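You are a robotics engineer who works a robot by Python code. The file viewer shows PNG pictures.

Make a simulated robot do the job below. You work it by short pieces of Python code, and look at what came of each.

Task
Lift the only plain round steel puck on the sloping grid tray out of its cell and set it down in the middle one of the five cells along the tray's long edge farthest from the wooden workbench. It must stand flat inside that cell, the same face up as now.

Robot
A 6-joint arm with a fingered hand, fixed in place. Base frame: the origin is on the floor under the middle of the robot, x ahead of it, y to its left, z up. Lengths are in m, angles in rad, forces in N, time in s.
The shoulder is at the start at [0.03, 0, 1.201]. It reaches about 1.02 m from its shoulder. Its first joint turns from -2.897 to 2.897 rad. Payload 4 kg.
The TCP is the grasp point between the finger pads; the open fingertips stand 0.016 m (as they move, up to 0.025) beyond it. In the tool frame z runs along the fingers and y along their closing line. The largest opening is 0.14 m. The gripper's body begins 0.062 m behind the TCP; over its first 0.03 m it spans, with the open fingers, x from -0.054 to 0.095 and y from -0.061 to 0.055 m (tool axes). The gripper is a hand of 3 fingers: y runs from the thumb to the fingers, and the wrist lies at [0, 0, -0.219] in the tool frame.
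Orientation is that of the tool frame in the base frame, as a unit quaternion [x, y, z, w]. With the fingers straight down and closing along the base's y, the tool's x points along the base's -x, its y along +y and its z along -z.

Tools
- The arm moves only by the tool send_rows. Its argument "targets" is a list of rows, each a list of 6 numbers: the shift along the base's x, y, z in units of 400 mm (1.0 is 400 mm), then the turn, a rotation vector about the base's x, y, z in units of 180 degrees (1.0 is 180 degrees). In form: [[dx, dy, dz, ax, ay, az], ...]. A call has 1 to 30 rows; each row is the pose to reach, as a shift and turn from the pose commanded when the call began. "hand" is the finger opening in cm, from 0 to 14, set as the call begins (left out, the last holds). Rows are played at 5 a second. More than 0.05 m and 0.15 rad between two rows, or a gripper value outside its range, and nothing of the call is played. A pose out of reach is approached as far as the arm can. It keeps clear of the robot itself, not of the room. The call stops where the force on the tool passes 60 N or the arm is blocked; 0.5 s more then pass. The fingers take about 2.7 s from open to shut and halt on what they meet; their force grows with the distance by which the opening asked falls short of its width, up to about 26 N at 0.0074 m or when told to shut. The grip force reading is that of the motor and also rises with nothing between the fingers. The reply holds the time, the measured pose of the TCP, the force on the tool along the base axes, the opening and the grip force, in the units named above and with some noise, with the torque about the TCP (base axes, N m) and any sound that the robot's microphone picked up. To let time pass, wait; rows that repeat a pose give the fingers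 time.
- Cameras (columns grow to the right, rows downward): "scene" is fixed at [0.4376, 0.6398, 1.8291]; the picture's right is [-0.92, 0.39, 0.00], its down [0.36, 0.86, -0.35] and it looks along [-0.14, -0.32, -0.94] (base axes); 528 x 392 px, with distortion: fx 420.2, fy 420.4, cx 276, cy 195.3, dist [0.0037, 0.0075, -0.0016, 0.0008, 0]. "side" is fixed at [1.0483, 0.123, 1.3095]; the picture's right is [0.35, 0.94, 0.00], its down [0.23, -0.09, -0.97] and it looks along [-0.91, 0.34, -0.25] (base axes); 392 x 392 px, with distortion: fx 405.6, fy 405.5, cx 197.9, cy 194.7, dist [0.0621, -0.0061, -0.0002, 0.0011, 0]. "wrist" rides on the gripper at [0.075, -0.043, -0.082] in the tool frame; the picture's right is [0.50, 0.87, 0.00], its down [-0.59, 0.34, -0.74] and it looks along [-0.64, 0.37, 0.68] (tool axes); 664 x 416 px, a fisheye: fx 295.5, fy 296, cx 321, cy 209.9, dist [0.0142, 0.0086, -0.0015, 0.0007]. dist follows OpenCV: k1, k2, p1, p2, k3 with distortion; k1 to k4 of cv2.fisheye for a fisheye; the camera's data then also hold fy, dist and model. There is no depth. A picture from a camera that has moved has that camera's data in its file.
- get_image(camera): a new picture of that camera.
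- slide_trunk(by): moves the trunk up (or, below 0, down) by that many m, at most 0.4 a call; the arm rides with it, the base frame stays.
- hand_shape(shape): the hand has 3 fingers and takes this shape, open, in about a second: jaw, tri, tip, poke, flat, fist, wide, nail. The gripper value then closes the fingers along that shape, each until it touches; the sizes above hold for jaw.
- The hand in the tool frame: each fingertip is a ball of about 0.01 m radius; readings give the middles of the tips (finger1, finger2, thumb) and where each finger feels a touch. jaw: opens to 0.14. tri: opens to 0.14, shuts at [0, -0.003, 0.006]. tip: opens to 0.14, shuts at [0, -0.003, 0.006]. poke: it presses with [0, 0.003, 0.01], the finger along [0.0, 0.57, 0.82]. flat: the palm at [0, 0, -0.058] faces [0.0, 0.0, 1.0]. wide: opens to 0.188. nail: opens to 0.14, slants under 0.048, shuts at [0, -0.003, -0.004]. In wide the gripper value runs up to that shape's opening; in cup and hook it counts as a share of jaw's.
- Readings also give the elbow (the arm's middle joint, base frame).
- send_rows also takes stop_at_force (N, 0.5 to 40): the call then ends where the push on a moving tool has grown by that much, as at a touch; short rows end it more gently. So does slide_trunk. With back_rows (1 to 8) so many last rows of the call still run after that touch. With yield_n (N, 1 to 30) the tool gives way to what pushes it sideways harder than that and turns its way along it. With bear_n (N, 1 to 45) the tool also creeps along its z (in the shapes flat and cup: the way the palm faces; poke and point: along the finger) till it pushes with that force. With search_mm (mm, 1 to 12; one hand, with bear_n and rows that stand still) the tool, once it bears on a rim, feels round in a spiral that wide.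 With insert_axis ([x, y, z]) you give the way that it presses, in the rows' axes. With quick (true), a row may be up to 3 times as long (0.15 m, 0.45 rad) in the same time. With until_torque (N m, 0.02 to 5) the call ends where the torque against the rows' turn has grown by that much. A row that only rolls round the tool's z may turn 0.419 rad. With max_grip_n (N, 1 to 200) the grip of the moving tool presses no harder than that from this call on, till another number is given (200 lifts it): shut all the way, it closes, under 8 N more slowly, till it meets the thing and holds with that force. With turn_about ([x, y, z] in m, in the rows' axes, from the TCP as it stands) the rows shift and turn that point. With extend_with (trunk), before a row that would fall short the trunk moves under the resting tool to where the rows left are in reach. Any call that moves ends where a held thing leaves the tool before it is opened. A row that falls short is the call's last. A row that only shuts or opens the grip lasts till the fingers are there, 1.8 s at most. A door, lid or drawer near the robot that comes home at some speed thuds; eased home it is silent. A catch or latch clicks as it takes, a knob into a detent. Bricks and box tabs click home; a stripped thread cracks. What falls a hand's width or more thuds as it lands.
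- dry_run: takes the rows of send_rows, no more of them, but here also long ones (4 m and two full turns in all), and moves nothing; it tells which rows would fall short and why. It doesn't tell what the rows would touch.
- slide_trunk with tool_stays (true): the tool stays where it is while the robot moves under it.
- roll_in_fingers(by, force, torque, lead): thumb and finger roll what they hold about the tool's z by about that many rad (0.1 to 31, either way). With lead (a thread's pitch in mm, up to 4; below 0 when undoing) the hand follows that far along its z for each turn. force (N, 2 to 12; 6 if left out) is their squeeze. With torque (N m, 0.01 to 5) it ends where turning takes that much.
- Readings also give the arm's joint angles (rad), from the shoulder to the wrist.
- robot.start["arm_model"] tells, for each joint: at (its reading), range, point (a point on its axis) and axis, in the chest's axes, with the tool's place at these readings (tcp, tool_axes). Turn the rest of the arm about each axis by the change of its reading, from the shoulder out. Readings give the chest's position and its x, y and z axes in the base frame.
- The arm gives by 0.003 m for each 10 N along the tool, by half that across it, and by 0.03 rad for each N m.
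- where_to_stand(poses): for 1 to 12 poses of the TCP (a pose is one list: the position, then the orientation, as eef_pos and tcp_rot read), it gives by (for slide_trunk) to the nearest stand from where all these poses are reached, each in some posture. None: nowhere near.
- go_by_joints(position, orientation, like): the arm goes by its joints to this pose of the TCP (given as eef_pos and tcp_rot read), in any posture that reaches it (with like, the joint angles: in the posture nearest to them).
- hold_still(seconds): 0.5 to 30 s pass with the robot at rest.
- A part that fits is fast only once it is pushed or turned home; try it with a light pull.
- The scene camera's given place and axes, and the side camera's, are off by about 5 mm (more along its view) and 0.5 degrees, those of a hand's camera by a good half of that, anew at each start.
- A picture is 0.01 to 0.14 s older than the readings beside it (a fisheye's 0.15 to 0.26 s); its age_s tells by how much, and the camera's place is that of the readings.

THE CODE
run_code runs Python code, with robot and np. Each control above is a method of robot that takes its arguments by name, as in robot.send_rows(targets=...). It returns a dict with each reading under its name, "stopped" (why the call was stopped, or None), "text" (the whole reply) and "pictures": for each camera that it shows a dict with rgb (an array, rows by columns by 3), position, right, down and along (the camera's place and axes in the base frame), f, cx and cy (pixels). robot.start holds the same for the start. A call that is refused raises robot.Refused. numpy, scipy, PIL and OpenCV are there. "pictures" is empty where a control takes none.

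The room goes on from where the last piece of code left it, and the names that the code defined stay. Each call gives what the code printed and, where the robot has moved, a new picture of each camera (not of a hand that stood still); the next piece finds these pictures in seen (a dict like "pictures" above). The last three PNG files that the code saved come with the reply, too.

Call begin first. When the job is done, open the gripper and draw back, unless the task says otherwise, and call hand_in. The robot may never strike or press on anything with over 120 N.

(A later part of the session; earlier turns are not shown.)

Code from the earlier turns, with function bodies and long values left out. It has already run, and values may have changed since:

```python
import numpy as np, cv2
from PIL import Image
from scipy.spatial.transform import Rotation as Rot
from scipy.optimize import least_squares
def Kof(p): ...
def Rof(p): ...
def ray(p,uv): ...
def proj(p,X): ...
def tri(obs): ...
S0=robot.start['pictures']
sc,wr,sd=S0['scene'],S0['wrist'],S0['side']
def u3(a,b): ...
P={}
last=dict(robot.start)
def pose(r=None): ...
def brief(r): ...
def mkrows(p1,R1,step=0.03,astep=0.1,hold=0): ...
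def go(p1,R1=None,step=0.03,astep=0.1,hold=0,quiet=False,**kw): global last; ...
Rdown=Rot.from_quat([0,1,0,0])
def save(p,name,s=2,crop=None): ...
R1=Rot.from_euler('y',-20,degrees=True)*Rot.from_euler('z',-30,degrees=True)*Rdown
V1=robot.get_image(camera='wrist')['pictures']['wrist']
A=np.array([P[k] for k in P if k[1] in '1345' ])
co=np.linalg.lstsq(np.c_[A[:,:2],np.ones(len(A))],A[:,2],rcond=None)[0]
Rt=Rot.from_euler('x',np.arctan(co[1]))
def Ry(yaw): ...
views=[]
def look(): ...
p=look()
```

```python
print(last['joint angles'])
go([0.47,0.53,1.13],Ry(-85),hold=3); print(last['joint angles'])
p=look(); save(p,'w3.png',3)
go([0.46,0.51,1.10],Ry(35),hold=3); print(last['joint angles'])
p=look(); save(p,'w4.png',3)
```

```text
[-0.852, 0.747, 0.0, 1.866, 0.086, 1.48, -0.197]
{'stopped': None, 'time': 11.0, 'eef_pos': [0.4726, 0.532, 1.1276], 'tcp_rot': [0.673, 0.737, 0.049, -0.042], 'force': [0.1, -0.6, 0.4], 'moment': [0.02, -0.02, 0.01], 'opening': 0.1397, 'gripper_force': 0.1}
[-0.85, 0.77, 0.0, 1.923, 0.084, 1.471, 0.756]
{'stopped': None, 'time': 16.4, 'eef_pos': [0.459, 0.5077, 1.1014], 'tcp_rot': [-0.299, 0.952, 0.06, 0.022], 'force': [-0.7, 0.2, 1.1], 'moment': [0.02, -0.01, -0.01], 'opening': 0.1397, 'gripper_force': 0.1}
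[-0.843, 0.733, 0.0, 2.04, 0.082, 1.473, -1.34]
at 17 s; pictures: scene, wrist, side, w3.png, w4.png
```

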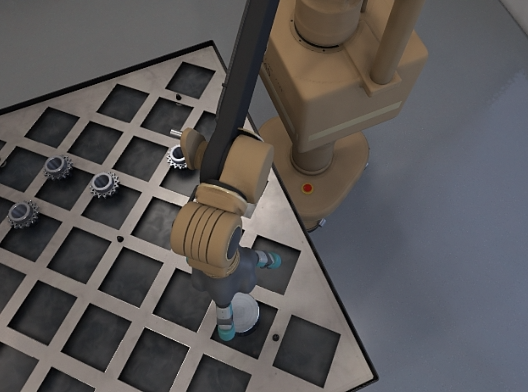

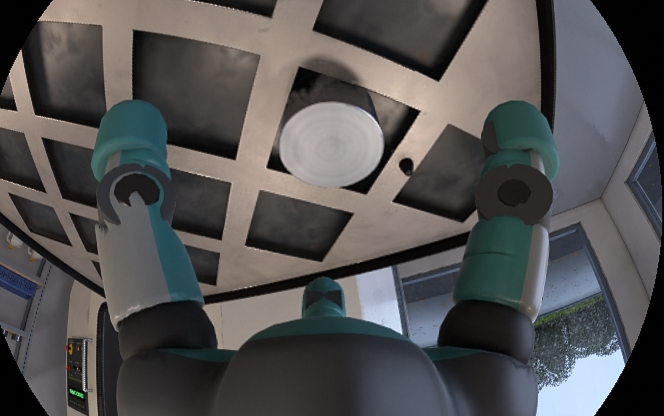

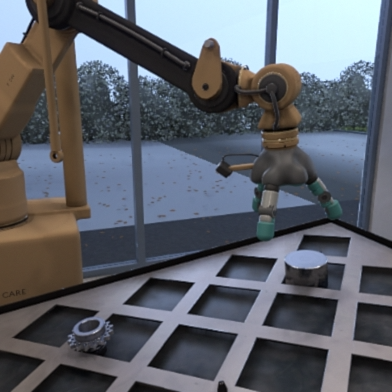

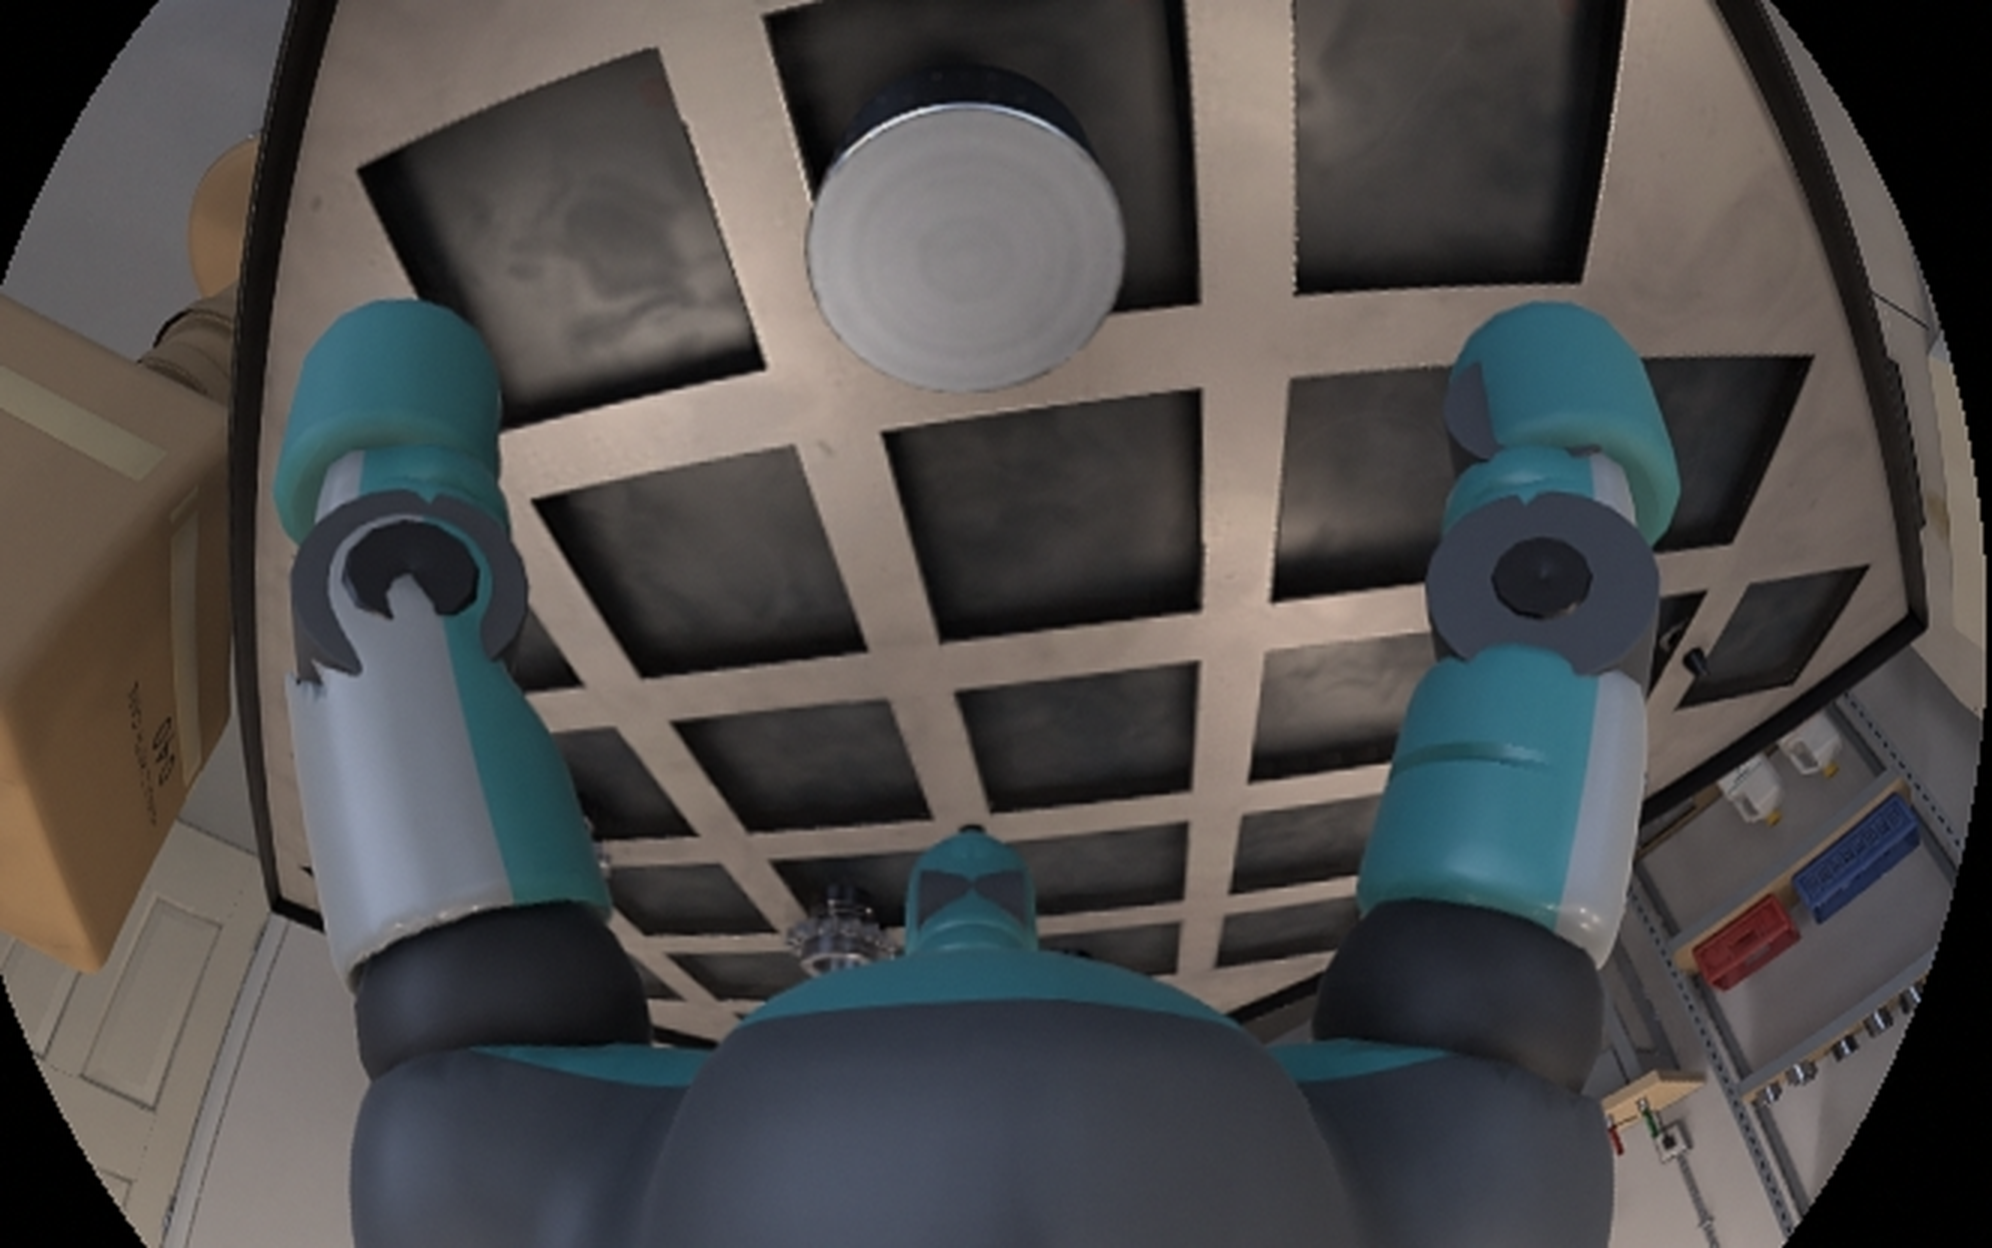

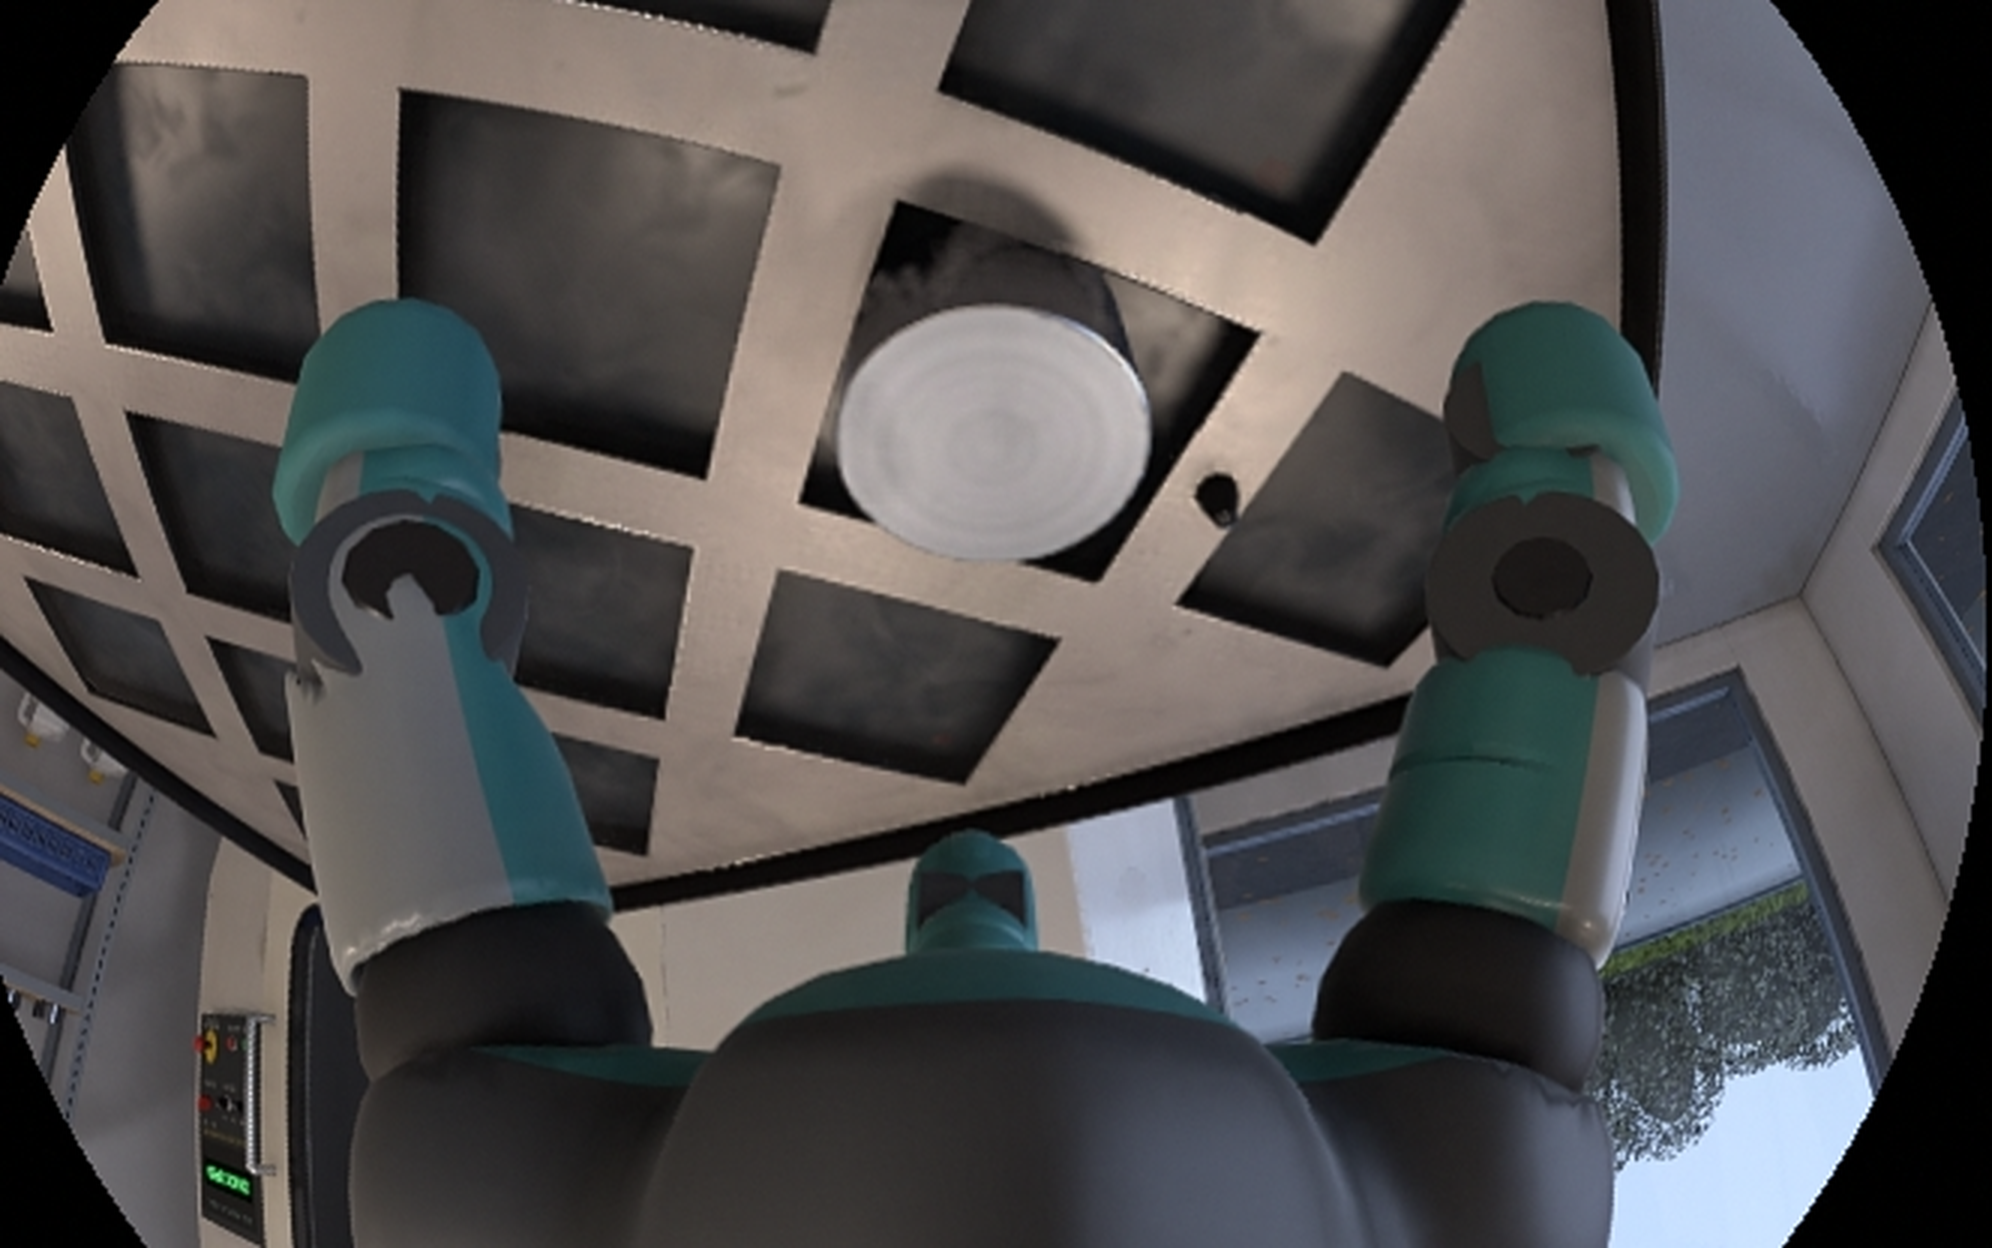

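```python
w1,w2,w3,w4=views
obs={
'w0':(wr,[(684,444),(881,401),(938,571),(760,598),(1012,608),(1206,583),(1216,714),(1047,732),(226,92),(135,178),(217,323),(309,265),(515,220),(607,405),(636,456),(711,604),(785,637),(957,616),(996,738),(846,749),(603,659),(736,643),(799,754),(674,760),(1220,749),(1223,839),(1267,743),(1267,832)]),
'V1':(V1,[(885,117),(1005,21),(1121,135),(1006,208),(1192,146),(1339,71),(1411,188),(1277,246),(1030,238),(1150,168),(1235,265),(1124,318),(1471,206),(1614,150),(1643,258),(1516,300),(608,121),(731,198),(815,116),(429,57),(392,147),(503,208),(551,127),(903,318),(995,258),(1087,335),(993,381),(916,454),(1061,468),(988,499),(1296,275),(1429,222),(1476,315),(1357,356)]),
'w1':(w1,[(647,141),(903,339),(1149,127),(1285,141),(1435,364),(1657,212),(521,160),(193,238),(595,213),(841,396),(683,555),(967,394),(1210,199),(1368,407),(1149,551),(742,591),(906,445),(1090,590),(921,696),(1193,590),(1402,458),(1305,694),(971,725),(1135,626),(1252,722),(1096,800)]),
'w2':(w2,[(791,205),(1267,213),(1026,399),(719,145),(1342,158),(407,35),(662,214),(299,274),(517,417),(735,270),(963,449),(791,594),(580,461),(1082,449),(1314,278),(1439,463),(1235,592),(1020,494),(1176,627),(1008,727),(845,628),(242,234),(750,630),(642,725),(691,750),(961,754)]),
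'w3':(w3,[(762,15),(1200,303),(657,47),(357,170),(766,370),(1295,295),(1582,283),(882,433),(1201,389),(1202,609),(941,642),(532,499),(796,445),(868,651),(643,678),(1290,379),(1271,603),(955,690),(1199,660),(1192,793),(991,813),(672,721),(888,699),(931,818),(749,833)]),
'w4':(w4,[(897,200),(1262,332),(1099,582),(799,504),(938,92),(1316,245),(816,53),(400,88),(780,165),(707,479),(306,76),(105,343),(1345,371),(1175,604),(1388,667),(779,571),(1061,638),(966,784),(734,737),(693,548),(665,719)]),
'sc':(sc,[(686,505),(804,542),(752,655),(630,611),(773,705),(903,753),(851,885),(715,832),(646,212),(549,185),(1022,1003),(971,1163),(876,944),(818,1096),(834,927),(774,1077),(631,1016),(527,804),(656,855),(594,996),(457,940),(611,646),(734,690),(675,815),(550,766),(457,590),(576,630),(512,749),(392,703),(220,681),(334,725),(252,850),(140,803),(115,840),(232,892),(144,1036),(22,979),(146,321),(239,352),(172,443),(74,411)]),
'sd':(sd,[(372,911),(453,833),(583,849),(514,932),(649,828),(699,765),(832,775),(797,845),(912,705),(1051,713),(565,940),(629,854),(781,871),(729,967),(789,974),(834,878),(1014,899),(996,1008),(445,1098),(537,973),(713,1002),(642,1140),(773,1013),(984,1050),(40,1013),(167,915),(487,965),(390,1085)])}
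cells=[(i,j) for i in range(7) for j in range(-4,5) if (i+j)%2==0]
offs=[(1,0),(-1,0),(0,1),(0,-1)]
ids=np.array([(i,j,a,b) for i,j in cells for a,b in offs],float)
def gridR(x): return Rot.from_rotvec(x[3:6])
def G(x,uvw): return x[:3]+gridR(x).apply(np.array(uvw,float))
def corners(x,I): return G(x,np.c_[I[:,0]*x[6]+I[:,2]*x[8],I[:,1]*x[7]+I[:,3]*x[8],np.zeros(len(I))])
def adj(p,d):
    q=dict(p); R=Rof(p); R2=Rot.from_rotvec(d[3:6]).as_matrix()@R
    q['position']=p['position']+R.T@d[:3]; q['right'],q['down'],q['along']=R2; return q
def cam(x,name,p):
    if name=='sc': return adj(p,x[15:21])
    if name=='sd': return adj(p,x[21:27])
    return adj(p,x[9:15])
x0=np.r_[0.383,0.2997,0.949,0.126,-0.01,0,0.09,0.0905,0.0695,np.zeros(18)]
asg={}
for n,(p,L) in obs.items():
    uv=np.array([u3(*a) for a in L]); pr=proj(p,corners(x0,ids))
    D=np.linalg.norm(uv[:,None]-pr[None],axis=2); k=D.argmin(1); asg[n]=(uv,ids[k]); print(n,D.min(1).max())
names=list(obs)
def res(z):
    x=z[:27]; r=[]
    for m,n in enumerate(names):
        p=cam(x,n,obs[n][0]); e=z[27+6*m:33+6*m]
        p=adj(p,e); r.append(e/np.r_[[.0004]*3,[.0015]*3])
        uv,I=asg[n]; r.append(((proj(p,corners(x,I))-uv)/0.5).ravel())
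    r.append(x[9:15]/np.r_[[.003]*3,[.005]*3]); r.append(x[15:27]/np.tile(np.r_[[.006]*3,[.009]*3],2))
    return np.concatenate(r)
s=least_squares(res,np.r_[x0,np.zeros(6*len(names))],loss='soft_l1'); Z=s.x; X=Z[:27]
print(X[:9],X[9:15],X[15:21],X[21:27],np.sqrt(np.mean(s.fun**2)))
print(Z[27:].reshape(-1,6))
print(np.sqrt(np.diag(np.linalg.inv(s.jac.T@s.jac)))[:15])
C={n:adj(cam(X,n,obs[n][0]),Z[27+6*m:33+6*m]) for m,n in enumerate(names)}
rim={'w2':[(834,235),(1121,232),(975,101),(975,364),(870,147),(1080,140),(878,328),(1080,322)],
'w3':[(808,250),(1125,245),(965,104),(967,391),(850,152),(1078,144),(856,350),(1081,348)],
'w4':[(839,432),(1151,432),(995,305),(995,561),(884,342),(1104,340),(885,523),(1105,523)],
'V1':[(1422,105),(1554,100),(1490,44),(1485,160)],
'sc':[(658,937),(778,937),(718,877),(717,998)],
'sd':[(853,778),(984,778),(918,749),(918,805)]}
Rg=gridR(X); nrm=Rg.apply([0,0,1])
def rres(q):
    c=G(X,q[:3]); r=[]
    for n,L in rim.items():
        p=C[n]; d=ray(p,[u3(*a) for a in L]); t=((c-p['position'])@nrm)/(d@nrm); H=p['position']+d*t[:,None]
        r.append((np.linalg.norm(H-c,axis=1)-q[3])*(1 if n[0]=='w' else .4))
    return np.concatenate(r)*1000
s2=least_squares(rres,[0.09,0.255,0.034,0.037]); Q=s2.x
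print('puck',Q,G(X,Q[:3]),s2.fun.round(1)); print('normal',nrm,'puck cell centre',G(X,[X[6],3*X[7],0]))
pin,e=tri([(C['w2'],u3(1221,68)),(C['w4'],u3(1226,518)),(C['w1'],u3(1749,368))]); print(pin,Rg.inv().apply(pin-X[:3]),e)
```

```text
w0 4.09488089905685
V1 3.137380624169643
w1 5.2408799876205405
w2 4.273822083827003
w3 5.443863448451716
w4 10.649941460605525
sc 3.484412742982662
sd 3.132001677326375
[0.3779 0.2999 0.9517 0.1214 0.0007 0.0008 0.0906 0.0907 0.07  ] [-0.0013 -0.0028 -0.0024  0.0007 -0.0002  0.0013] [ 0.0045  0.003  -0.001  -0.0024 -0.003  -0.0034] [-0.0031  0.0005  0.001  -0.0081 -0.0025 -0.0035] 0.9306268941051214
[[ 0.     -0.0001 -0.0001 -0.0006  0.0009 -0.0014]
 [ 0.0001 -0.0002  0.0002 -0.0007 -0.0001 -0.0013]
 [-0.0004 -0.     -0.      0.0001  0.0018  0.    ]
 [-0.0001 -0.0005 -0.     -0.0013 -0.0011  0.0017]
 [ 0.0003  0.0003 -0.0001  0.0028 -0.0003  0.0003]
 [ 0.      0.0006  0.0001  0.0009 -0.0008  0.0008]
 [ 0.      0.     -0.     -0.0001 -0.0001 -0.0001]
 [-0.      0.      0.     -0.0002 -0.0001 -0.0001]]
[0.0006 0.0006 0.0023 0.0016 0.0017 0.0018 0.0002 0.0002 0.0001 0.0006
 0.0016 0.0015 0.0015 0.0018 0.0018]
puck [0.0904 0.2553 0.0343 0.037 ] [0.4681 0.5493 1.0166] [-0.   0.1  0.4  0.4 -0.   0.3  0.2 -0.3 -0.4  0.  -0.1 -0.  -0.5  0.2
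 -0.5  0.3 -0.3 -0.4  0.2 -0.2  0.5  0.  -0.9 -0.3  0.   0.   0.6 -0.1
  0.3  0.2 -0.2  0.4  0.1  0.7  1.4 -0.4]
normal [ 0.0007 -0.1211  0.9926] puck cell centre [0.4683 0.5701 0.9845]
[0.4228 0.6154 1.0026] [0.0452 0.3193 0.0124] [array([ 0.2, -0.2]), array([-0.4, -0.7]), array([0.4, 0.3])]
at 17 s; pictures: none, as the robot has not moved
```

```python
Rt=Rot.from_euler('x',0.1215)
def gl(p): return Rg.inv().apply(np.array(p)-X[:3])
pk=Q[:2].copy()
go(G(X,[*pk,0.09]),Ry(35),hold=2)
Z0=[[0.]*6]
for h in [10,7.5,6.5,10.5]:
    last=robot.send_rows(targets=Z0*3,hand=h); print(h,last['opening'],last['gripper_force'],last['fingertips'])
print(last['text'])
print(gl(last['eef_pos']))
```

```text
{'stopped': None, 'time': 17.8, 'eef_pos': [0.4685, 0.5424, 1.0713], 'tcp_rot': [-0.298, 0.953, 0.057, 0.019], 'force': [0.0, -0.1, -0.3], 'moment': [0.0, -0.01, 0.02], 'opening': 0.1397, 'gripper_force': 0.0}
10 0.101 0.0 [[0.0524, 0.0292, 0.0054], [-0.0518, 0.0297, 0.0059], [0.0002, -0.06, 0.0063]]
7.5 0.0744 0.1 [[0.0411, 0.0243, 0.0056], [-0.0404, 0.0246, 0.0051], [0.0002, -0.0478, 0.0051]]
6.5 0.0645 0.1 [[0.0375, 0.0213, 0.0052], [-0.0362, 0.0208, 0.0054], [-0.0004, -0.0434, 0.0065]]
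10.5 0.1055 0.0 [[0.0537, 0.0309, 0.0059], [-0.0539, 0.0311, 0.0058], [0.0003, -0.0632, 0.0055]]
time: 24.0
eef_pos: [0.4685, 0.5423, 1.0714]
tcp_rot: [-0.298, 0.953, 0.057, 0.019]
force: [-0.4, 0.0, 0.0]
mean force: [0.31, 0.17, -0.13]
moment: [0.01, 0.03, 0.02]
opening: 0.1055
gripper_force: 0.0
shape: jaw
fingertips: [[0.0537, 0.0309, 0.0059], [-0.0539, 0.0311, 0.0058], [0.0003, -0.0632, 0.0055]]
joint angles: [-0.867, 0.86, 0.0, 2.028, 0.077, 1.478, -1.314]
elbow: [0.208, 0.2102, 1.4366]
joints allow a turn about the tool's z of: [4.189, -1.571]
trunk travel left (down, up): [-0.2, 0.39]
chest position: [0.0016, 0.0002, 1.2011]
chest axes: [[1.0, 0.0, -0.0002], [0.0, 1.0, -0.0003], [0.0002, 0.0003, 1.0]]
[0.0908 0.255  0.0896]
at 24 s; pictures: scene, wrist, side
```

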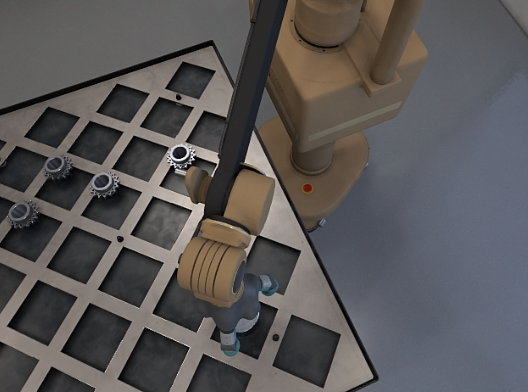

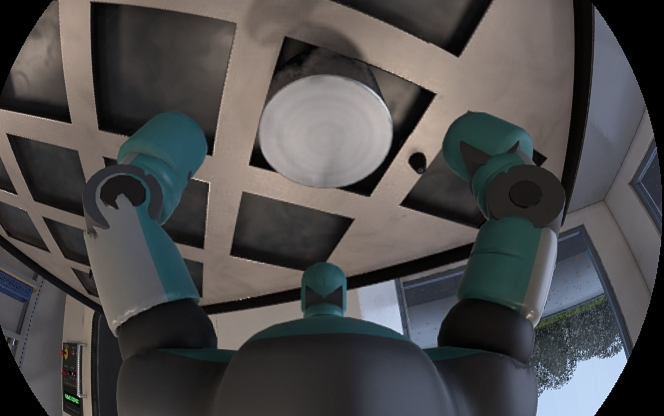

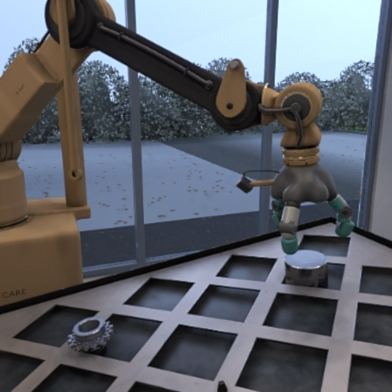

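```python
go(G(X,[*pk,0.06]),Ry(35),step=0.015)
go(G(X,[*pk,0.0215]),Ry(35),step=0.005,hold=2,stop_at_force=5)
print(last['text']); print(gl(last['eef_pos']))
p=robot.get_image(camera='wrist')['pictures']['wrist']; save(p,'w.png',2)
p=robot.get_image(camera='side')['pictures']['side']; save(p,'s.png',6,(240,180,380,310))
```

```text
{'stopped': None, 'time': 25.0, 'eef_pos': [0.4686, 0.549, 1.0435], 'tcp_rot': [-0.303, 0.951, 0.056, 0.017], 'force': [0.2, -0.1, 0.0], 'moment': [-0.02, 0.01, 0.01], 'opening': 0.1055, 'gripper_force': 0.1}
{'stopped': None, 'time': 27.3, 'eef_pos': [0.4677, 0.5493, 1.0022], 'tcp_rot': [-0.303, 0.951, 0.056, 0.017], 'force': [0.5, -0.1, -1.0], 'moment': [-0.02, 0.0, -0.02], 'opening': 0.1055, 'gripper_force': 0.0}
time: 27.3
eef_pos: [0.4677, 0.5493, 1.0022]
tcp_rot: [-0.303, 0.951, 0.056, 0.017]
force: [0.5, -0.1, -1.0]
mean force: [-0.04, 0.21, 0.01]
moment: [-0.02, 0.0, -0.02]
opening: 0.1055
gripper_force: 0.0
shape: jaw
fingertips: [[0.0537, 0.0309, 0.0059], [-0.0539, 0.0311, 0.0058], [0.0003, -0.0632, 0.0055]]
joint angles: [-0.874, 0.972, 0.0, 2.154, 0.077, 1.48, -1.316]
elbow: [0.2205, 0.233, 1.4028]
joints allow a turn about the tool's z of: [4.189, -1.571]
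trunk travel left (down, up): [-0.2, 0.39]
chest position: [0.0016, 0.0002, 1.2011]
chest axes: [[1.0, 0.0, -0.0003], [0.0, 1.0, -0.0004], [0.0003, 0.0004, 1.0]]
[0.09   0.2536 0.0201]
at 27 s; pictures: scene, wrist, side, w.png, s.png
```

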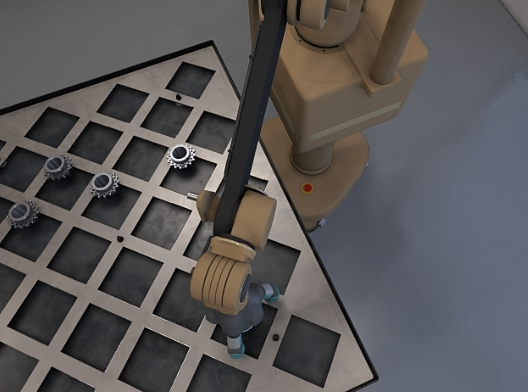

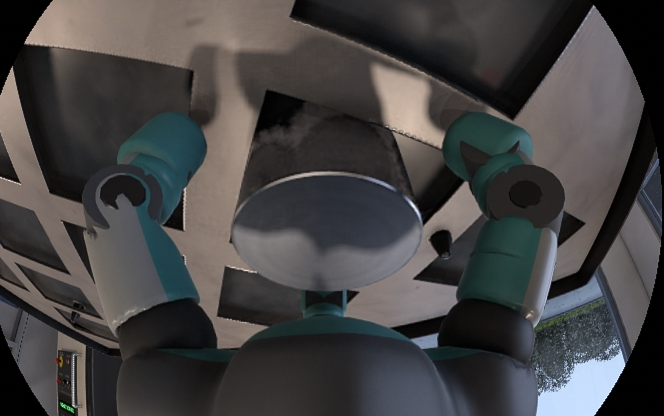

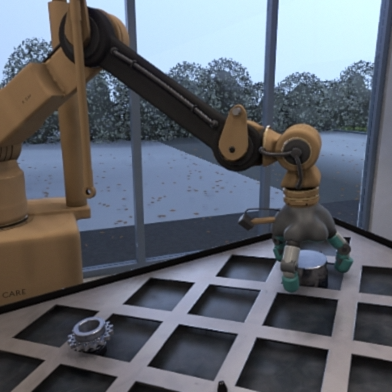

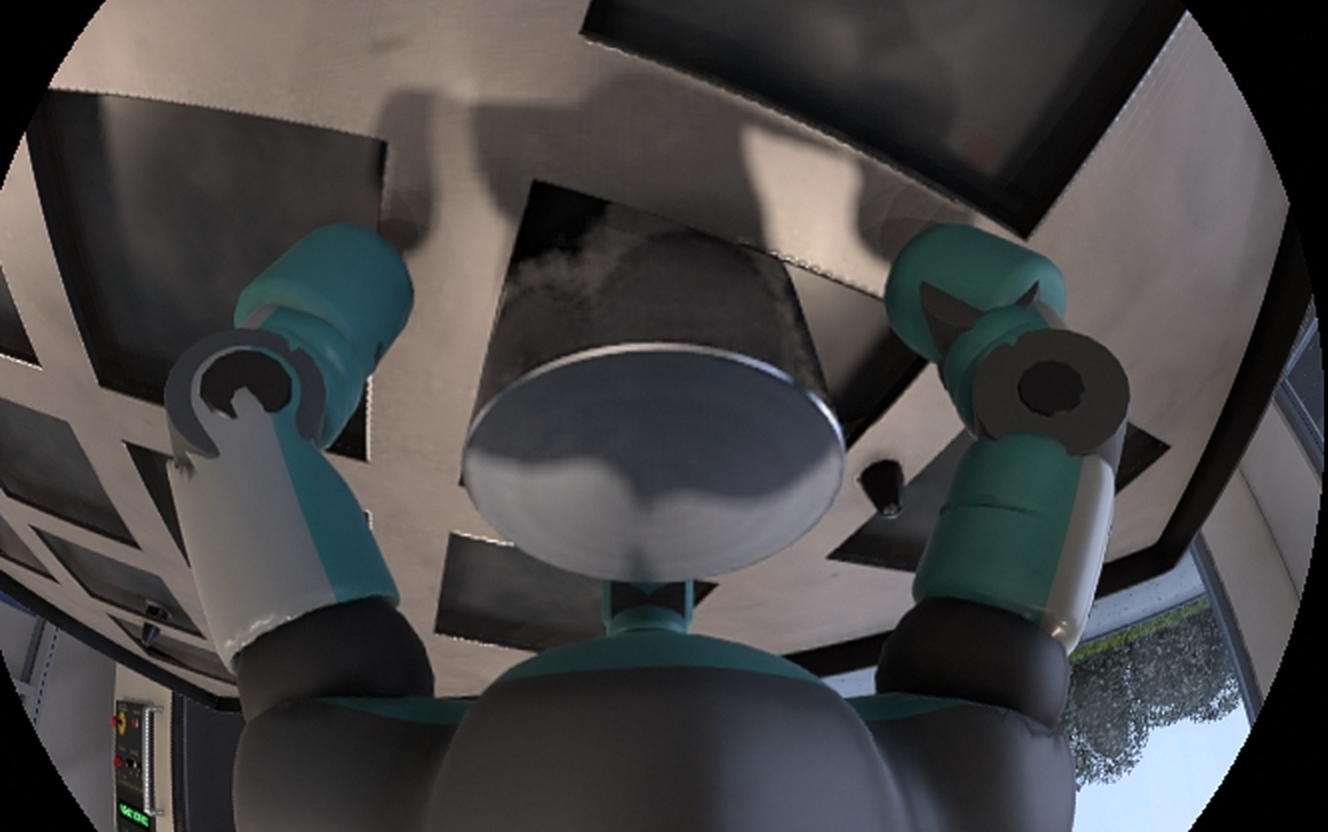

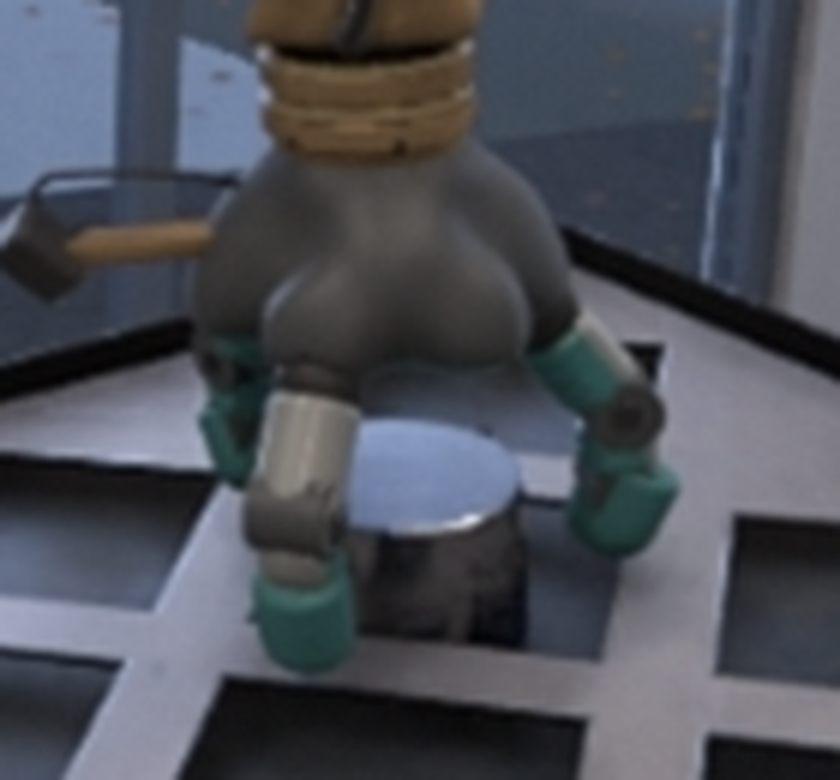

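```python
go(G(X,[pk[0],pk[1]+0.0005,0.0205]),None,hold=2); print(gl(last['eef_pos']))
last=robot.send_rows(targets=Z0*3,hand=8.2); brief(last)
last=robot.send_rows(targets=Z0*8,hand=0); print(last['text']); print(gl(last['eef_pos']))
pgrasp,Rgrasp=pose()
```

```text
{'stopped': None, 'time': 28.0, 'eef_pos': [0.4672, 0.5518, 1.0045], 'tcp_rot': [-0.303, 0.951, 0.056, 0.017], 'force': [-0.5, -0.1, 0.5], 'moment': [0.01, -0.06, -0.02], 'opening': 0.1055, 'gripper_force': 0.1}
[0.0895 0.2564 0.022 ]
{'stopped': None, 'time': 29.7, 'eef_pos': [0.4672, 0.5518, 1.0044], 'tcp_rot': [-0.303, 0.951, 0.056, 0.017], 'force': [-0.4, 0.1, 0.4], 'moment': [0.01, -0.04, 0.02], 'opening': 0.0818, 'gripper_force': 0.1}
time: 32.4
eef_pos: [0.4685, 0.5506, 1.0019]
tcp_rot: [-0.303, 0.951, 0.057, 0.018]
force: [0.1, 0.4, -1.0]
mean force: [-0.08, -0.37, -0.12]
moment: [0.0, 0.02, 0.02]
opening: 0.0692
gripper_force: 26.3
shape: jaw
fingertips: [[0.0378, 0.0222, 0.0048], [-0.0384, 0.0227, 0.005], [0.0003, -0.043, 0.005]]
touch: [[0.0317, 0.0194, 0.0049], [-0.0338, 0.0188, 0.0053], [-0.0007, -0.038, 0.0051]]
joint angles: [-0.876, 0.976, 0.0, 2.15, 0.077, 1.48, -1.316]
elbow: [0.2235, 0.2319, 1.4045]
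joints allow a turn about the tool's z of: [4.189, -1.571]
trunk travel left (down, up): [-0.2, 0.39]
chest position: [0.0017, 0.001, 1.2014]
chest axes: [[1.0, 0.0, -0.0005], [0.0, 1.0, -0.0006], [0.0005, 0.0006, 1.0]]
[0.0908 0.2548 0.0196]
at 32 s; pictures: scene, wrist, side
```

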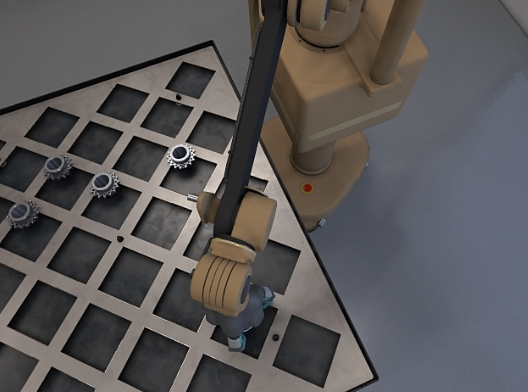

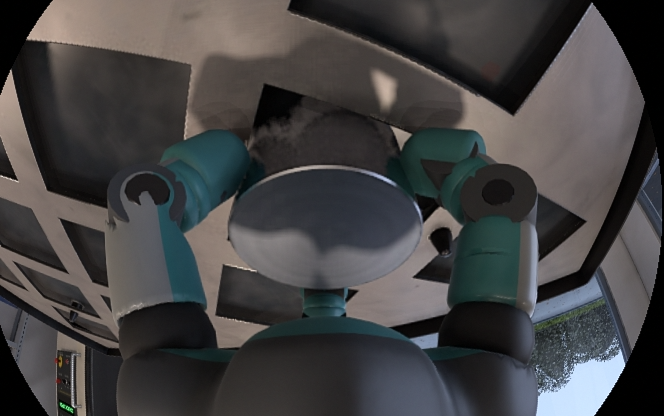

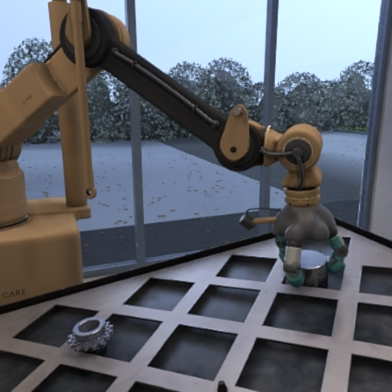

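```python
Wg=seen['wrist']
go(G(X,[0.0906,0.2575,0.034]),None,step=0.002,hold=3); print(last['text']); print(gl(last['eef_pos']))
Wl=robot.get_image(camera='wrist')['pictures']['wrist']; save(Wl,'w.png',2)
```

```text
{'stopped': None, 'time': 35.1, 'eef_pos': [0.4687, 0.5526, 1.0228], 'tcp_rot': [-0.301, 0.952, 0.056, 0.016], 'force': [-0.3, -1.2, -7.9], 'moment': [-0.1, -0.02, -0.07], 'opening': 0.0687, 'gripper_force': 26.3}
time: 35.1
eef_pos: [0.4687, 0.5526, 1.0228]
tcp_rot: [-0.301, 0.952, 0.056, 0.016]
force: [-0.3, -1.2, -7.9]
mean force: [0.45, -1.17, -8.67]
moment: [-0.1, -0.02, -0.07]
opening: 0.0687
gripper_force: 26.3
shape: jaw
fingertips: [[0.0378, 0.0222, 0.0048], [-0.0396, 0.0224, 0.0051], [-0.0003, -0.0436, 0.0051]]
touch: [[0.0327, 0.0193, 0.0058], [-0.0322, 0.0191, 0.0061], [-0.0006, -0.0364, 0.0055]]
joint angles: [-0.876, 0.946, 0.0, 2.112, 0.079, 1.482, -1.309]
elbow: [0.2182, 0.2246, 1.4132]
joints allow a turn about the tool's z of: [4.189, -1.571]
trunk travel left (down, up): [-0.2, 0.39]
chest position: [0.0019, 0.0012, 1.2014]
chest axes: [[1.0, 0.0001, -0.0006], [-0.0001, 1.0, -0.0008], [0.0006, 0.0008, 1.0]]
[0.091  0.2594 0.0401]
at 35 s; pictures: scene, wrist, side, w.png
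```

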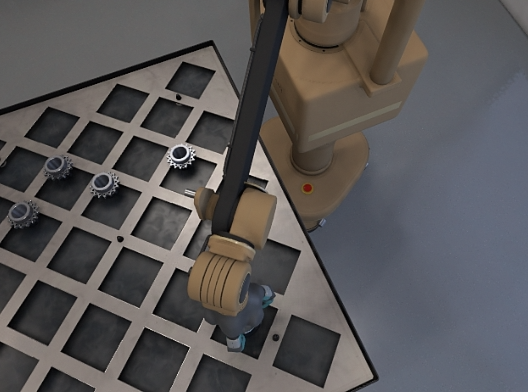

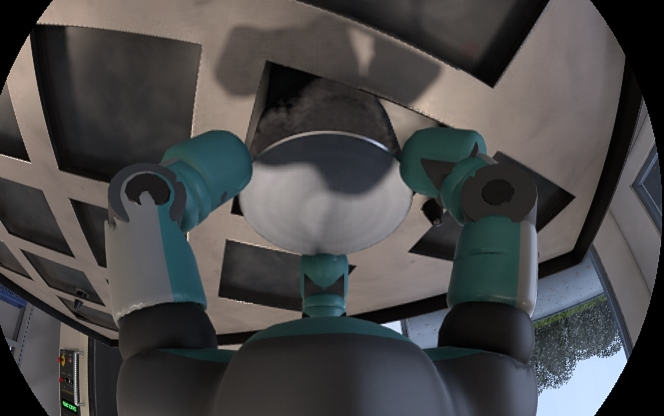

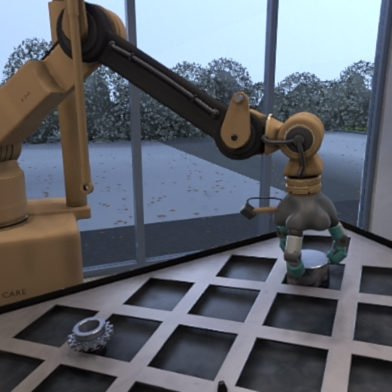

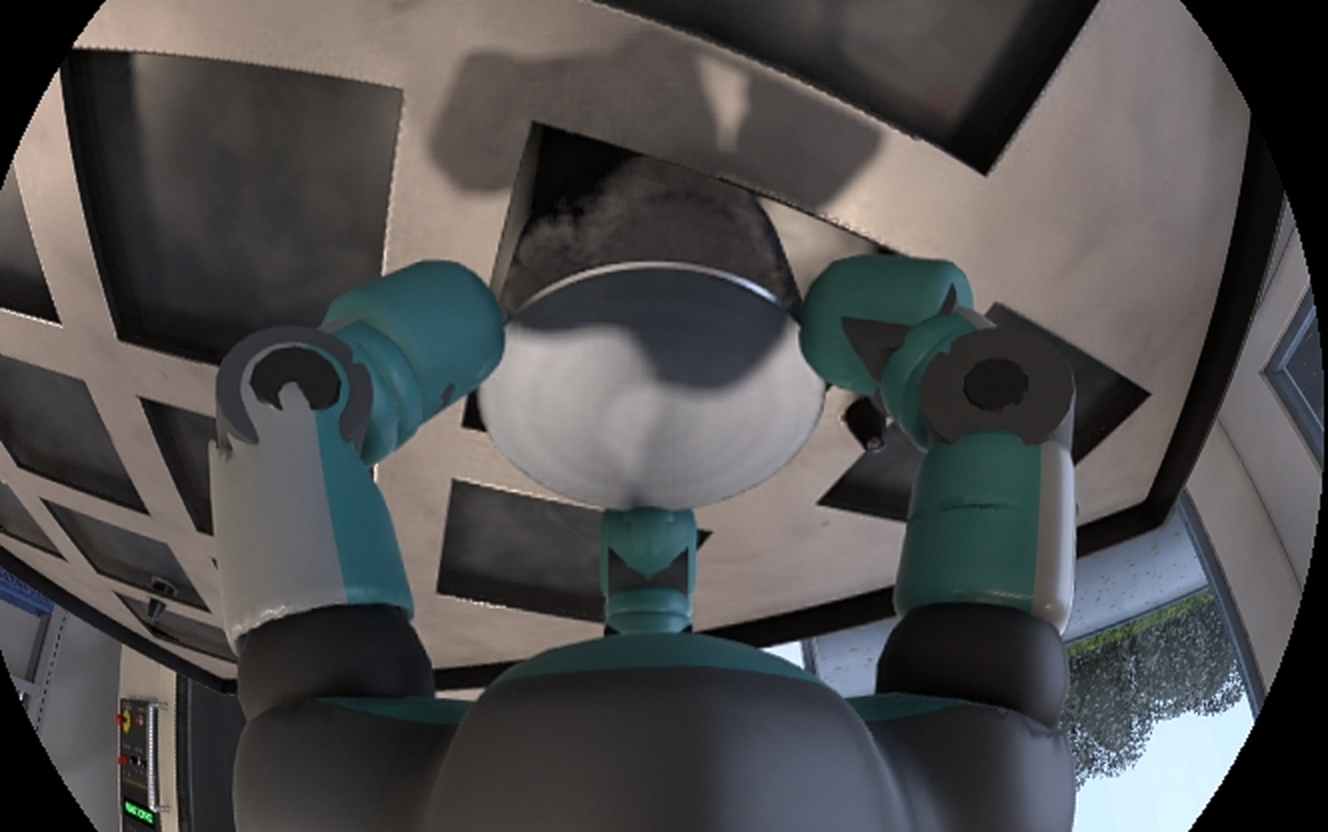

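```python
def u2(a,b): return ((a+.5)/2-.5,(b+.5)/2-.5)
def fitrim(p,L,r=0.037,free=False):
    p=cam(X,'w',p); d=ray(p,L)
    def f(q):
        c=G(X,q[:3]); n=nrm if not free else Rot.from_rotvec([q[3],q[4],0]).apply(nrm)
        t=((c-p['position'])@n)/(d@n); H=p['position']+d*t[:,None]
        return (np.linalg.norm(H-c,axis=1)-r)*1000
    s=least_squares(f,[0.09,0.255,0.034]+([0,0] if free else [])); return s.x,s.fun.round(1)
L=[u2(*a) for a in [(650,262),(560,283),(740,279),(481,400),(825,400),(650,507),(540,478),(765,478)]]
print(fitrim(Wl,L)); print(fitrim(Wl,L,free=True))
L=[(326,165),(280,175),(372,174),(229,226),(423,226),(326,290),(262,273),(390,273)]
print(fitrim(Wg,L))
save(Wg,'wg.png',4,(150,40,500,340)); save(Wl,'wl.png',4,(150,40,500,340))
a=Image.fromarray(np.hstack([S0['side']['rgb'][220:310,260:370],seen['side']['rgb'][220:310,260:370]])); a.resize((a.width*7,a.height*7),Image.LANCZOS).save('s.png')
```

```text
(array([0.0895, 0.2602, 0.0326]), array([-0.1, -0.1, -0.3,  0.5,  0.4, -0.4, -0. ,  0.1]))
(array([ 0.0893,  0.2594,  0.0336, -0.0157,  0.0121]), array([ 0.1, -0.1, -0.1,  0. , -0. , -0. , -0. ,  0. ]))
(array([0.0896, 0.256 , 0.0352]), array([ 0.7, -0.1, -0.2,  0. , -0.3,  1. , -0.8, -0.3]))
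at 35 s; pictures: wg.png, wl.png, s.png
```

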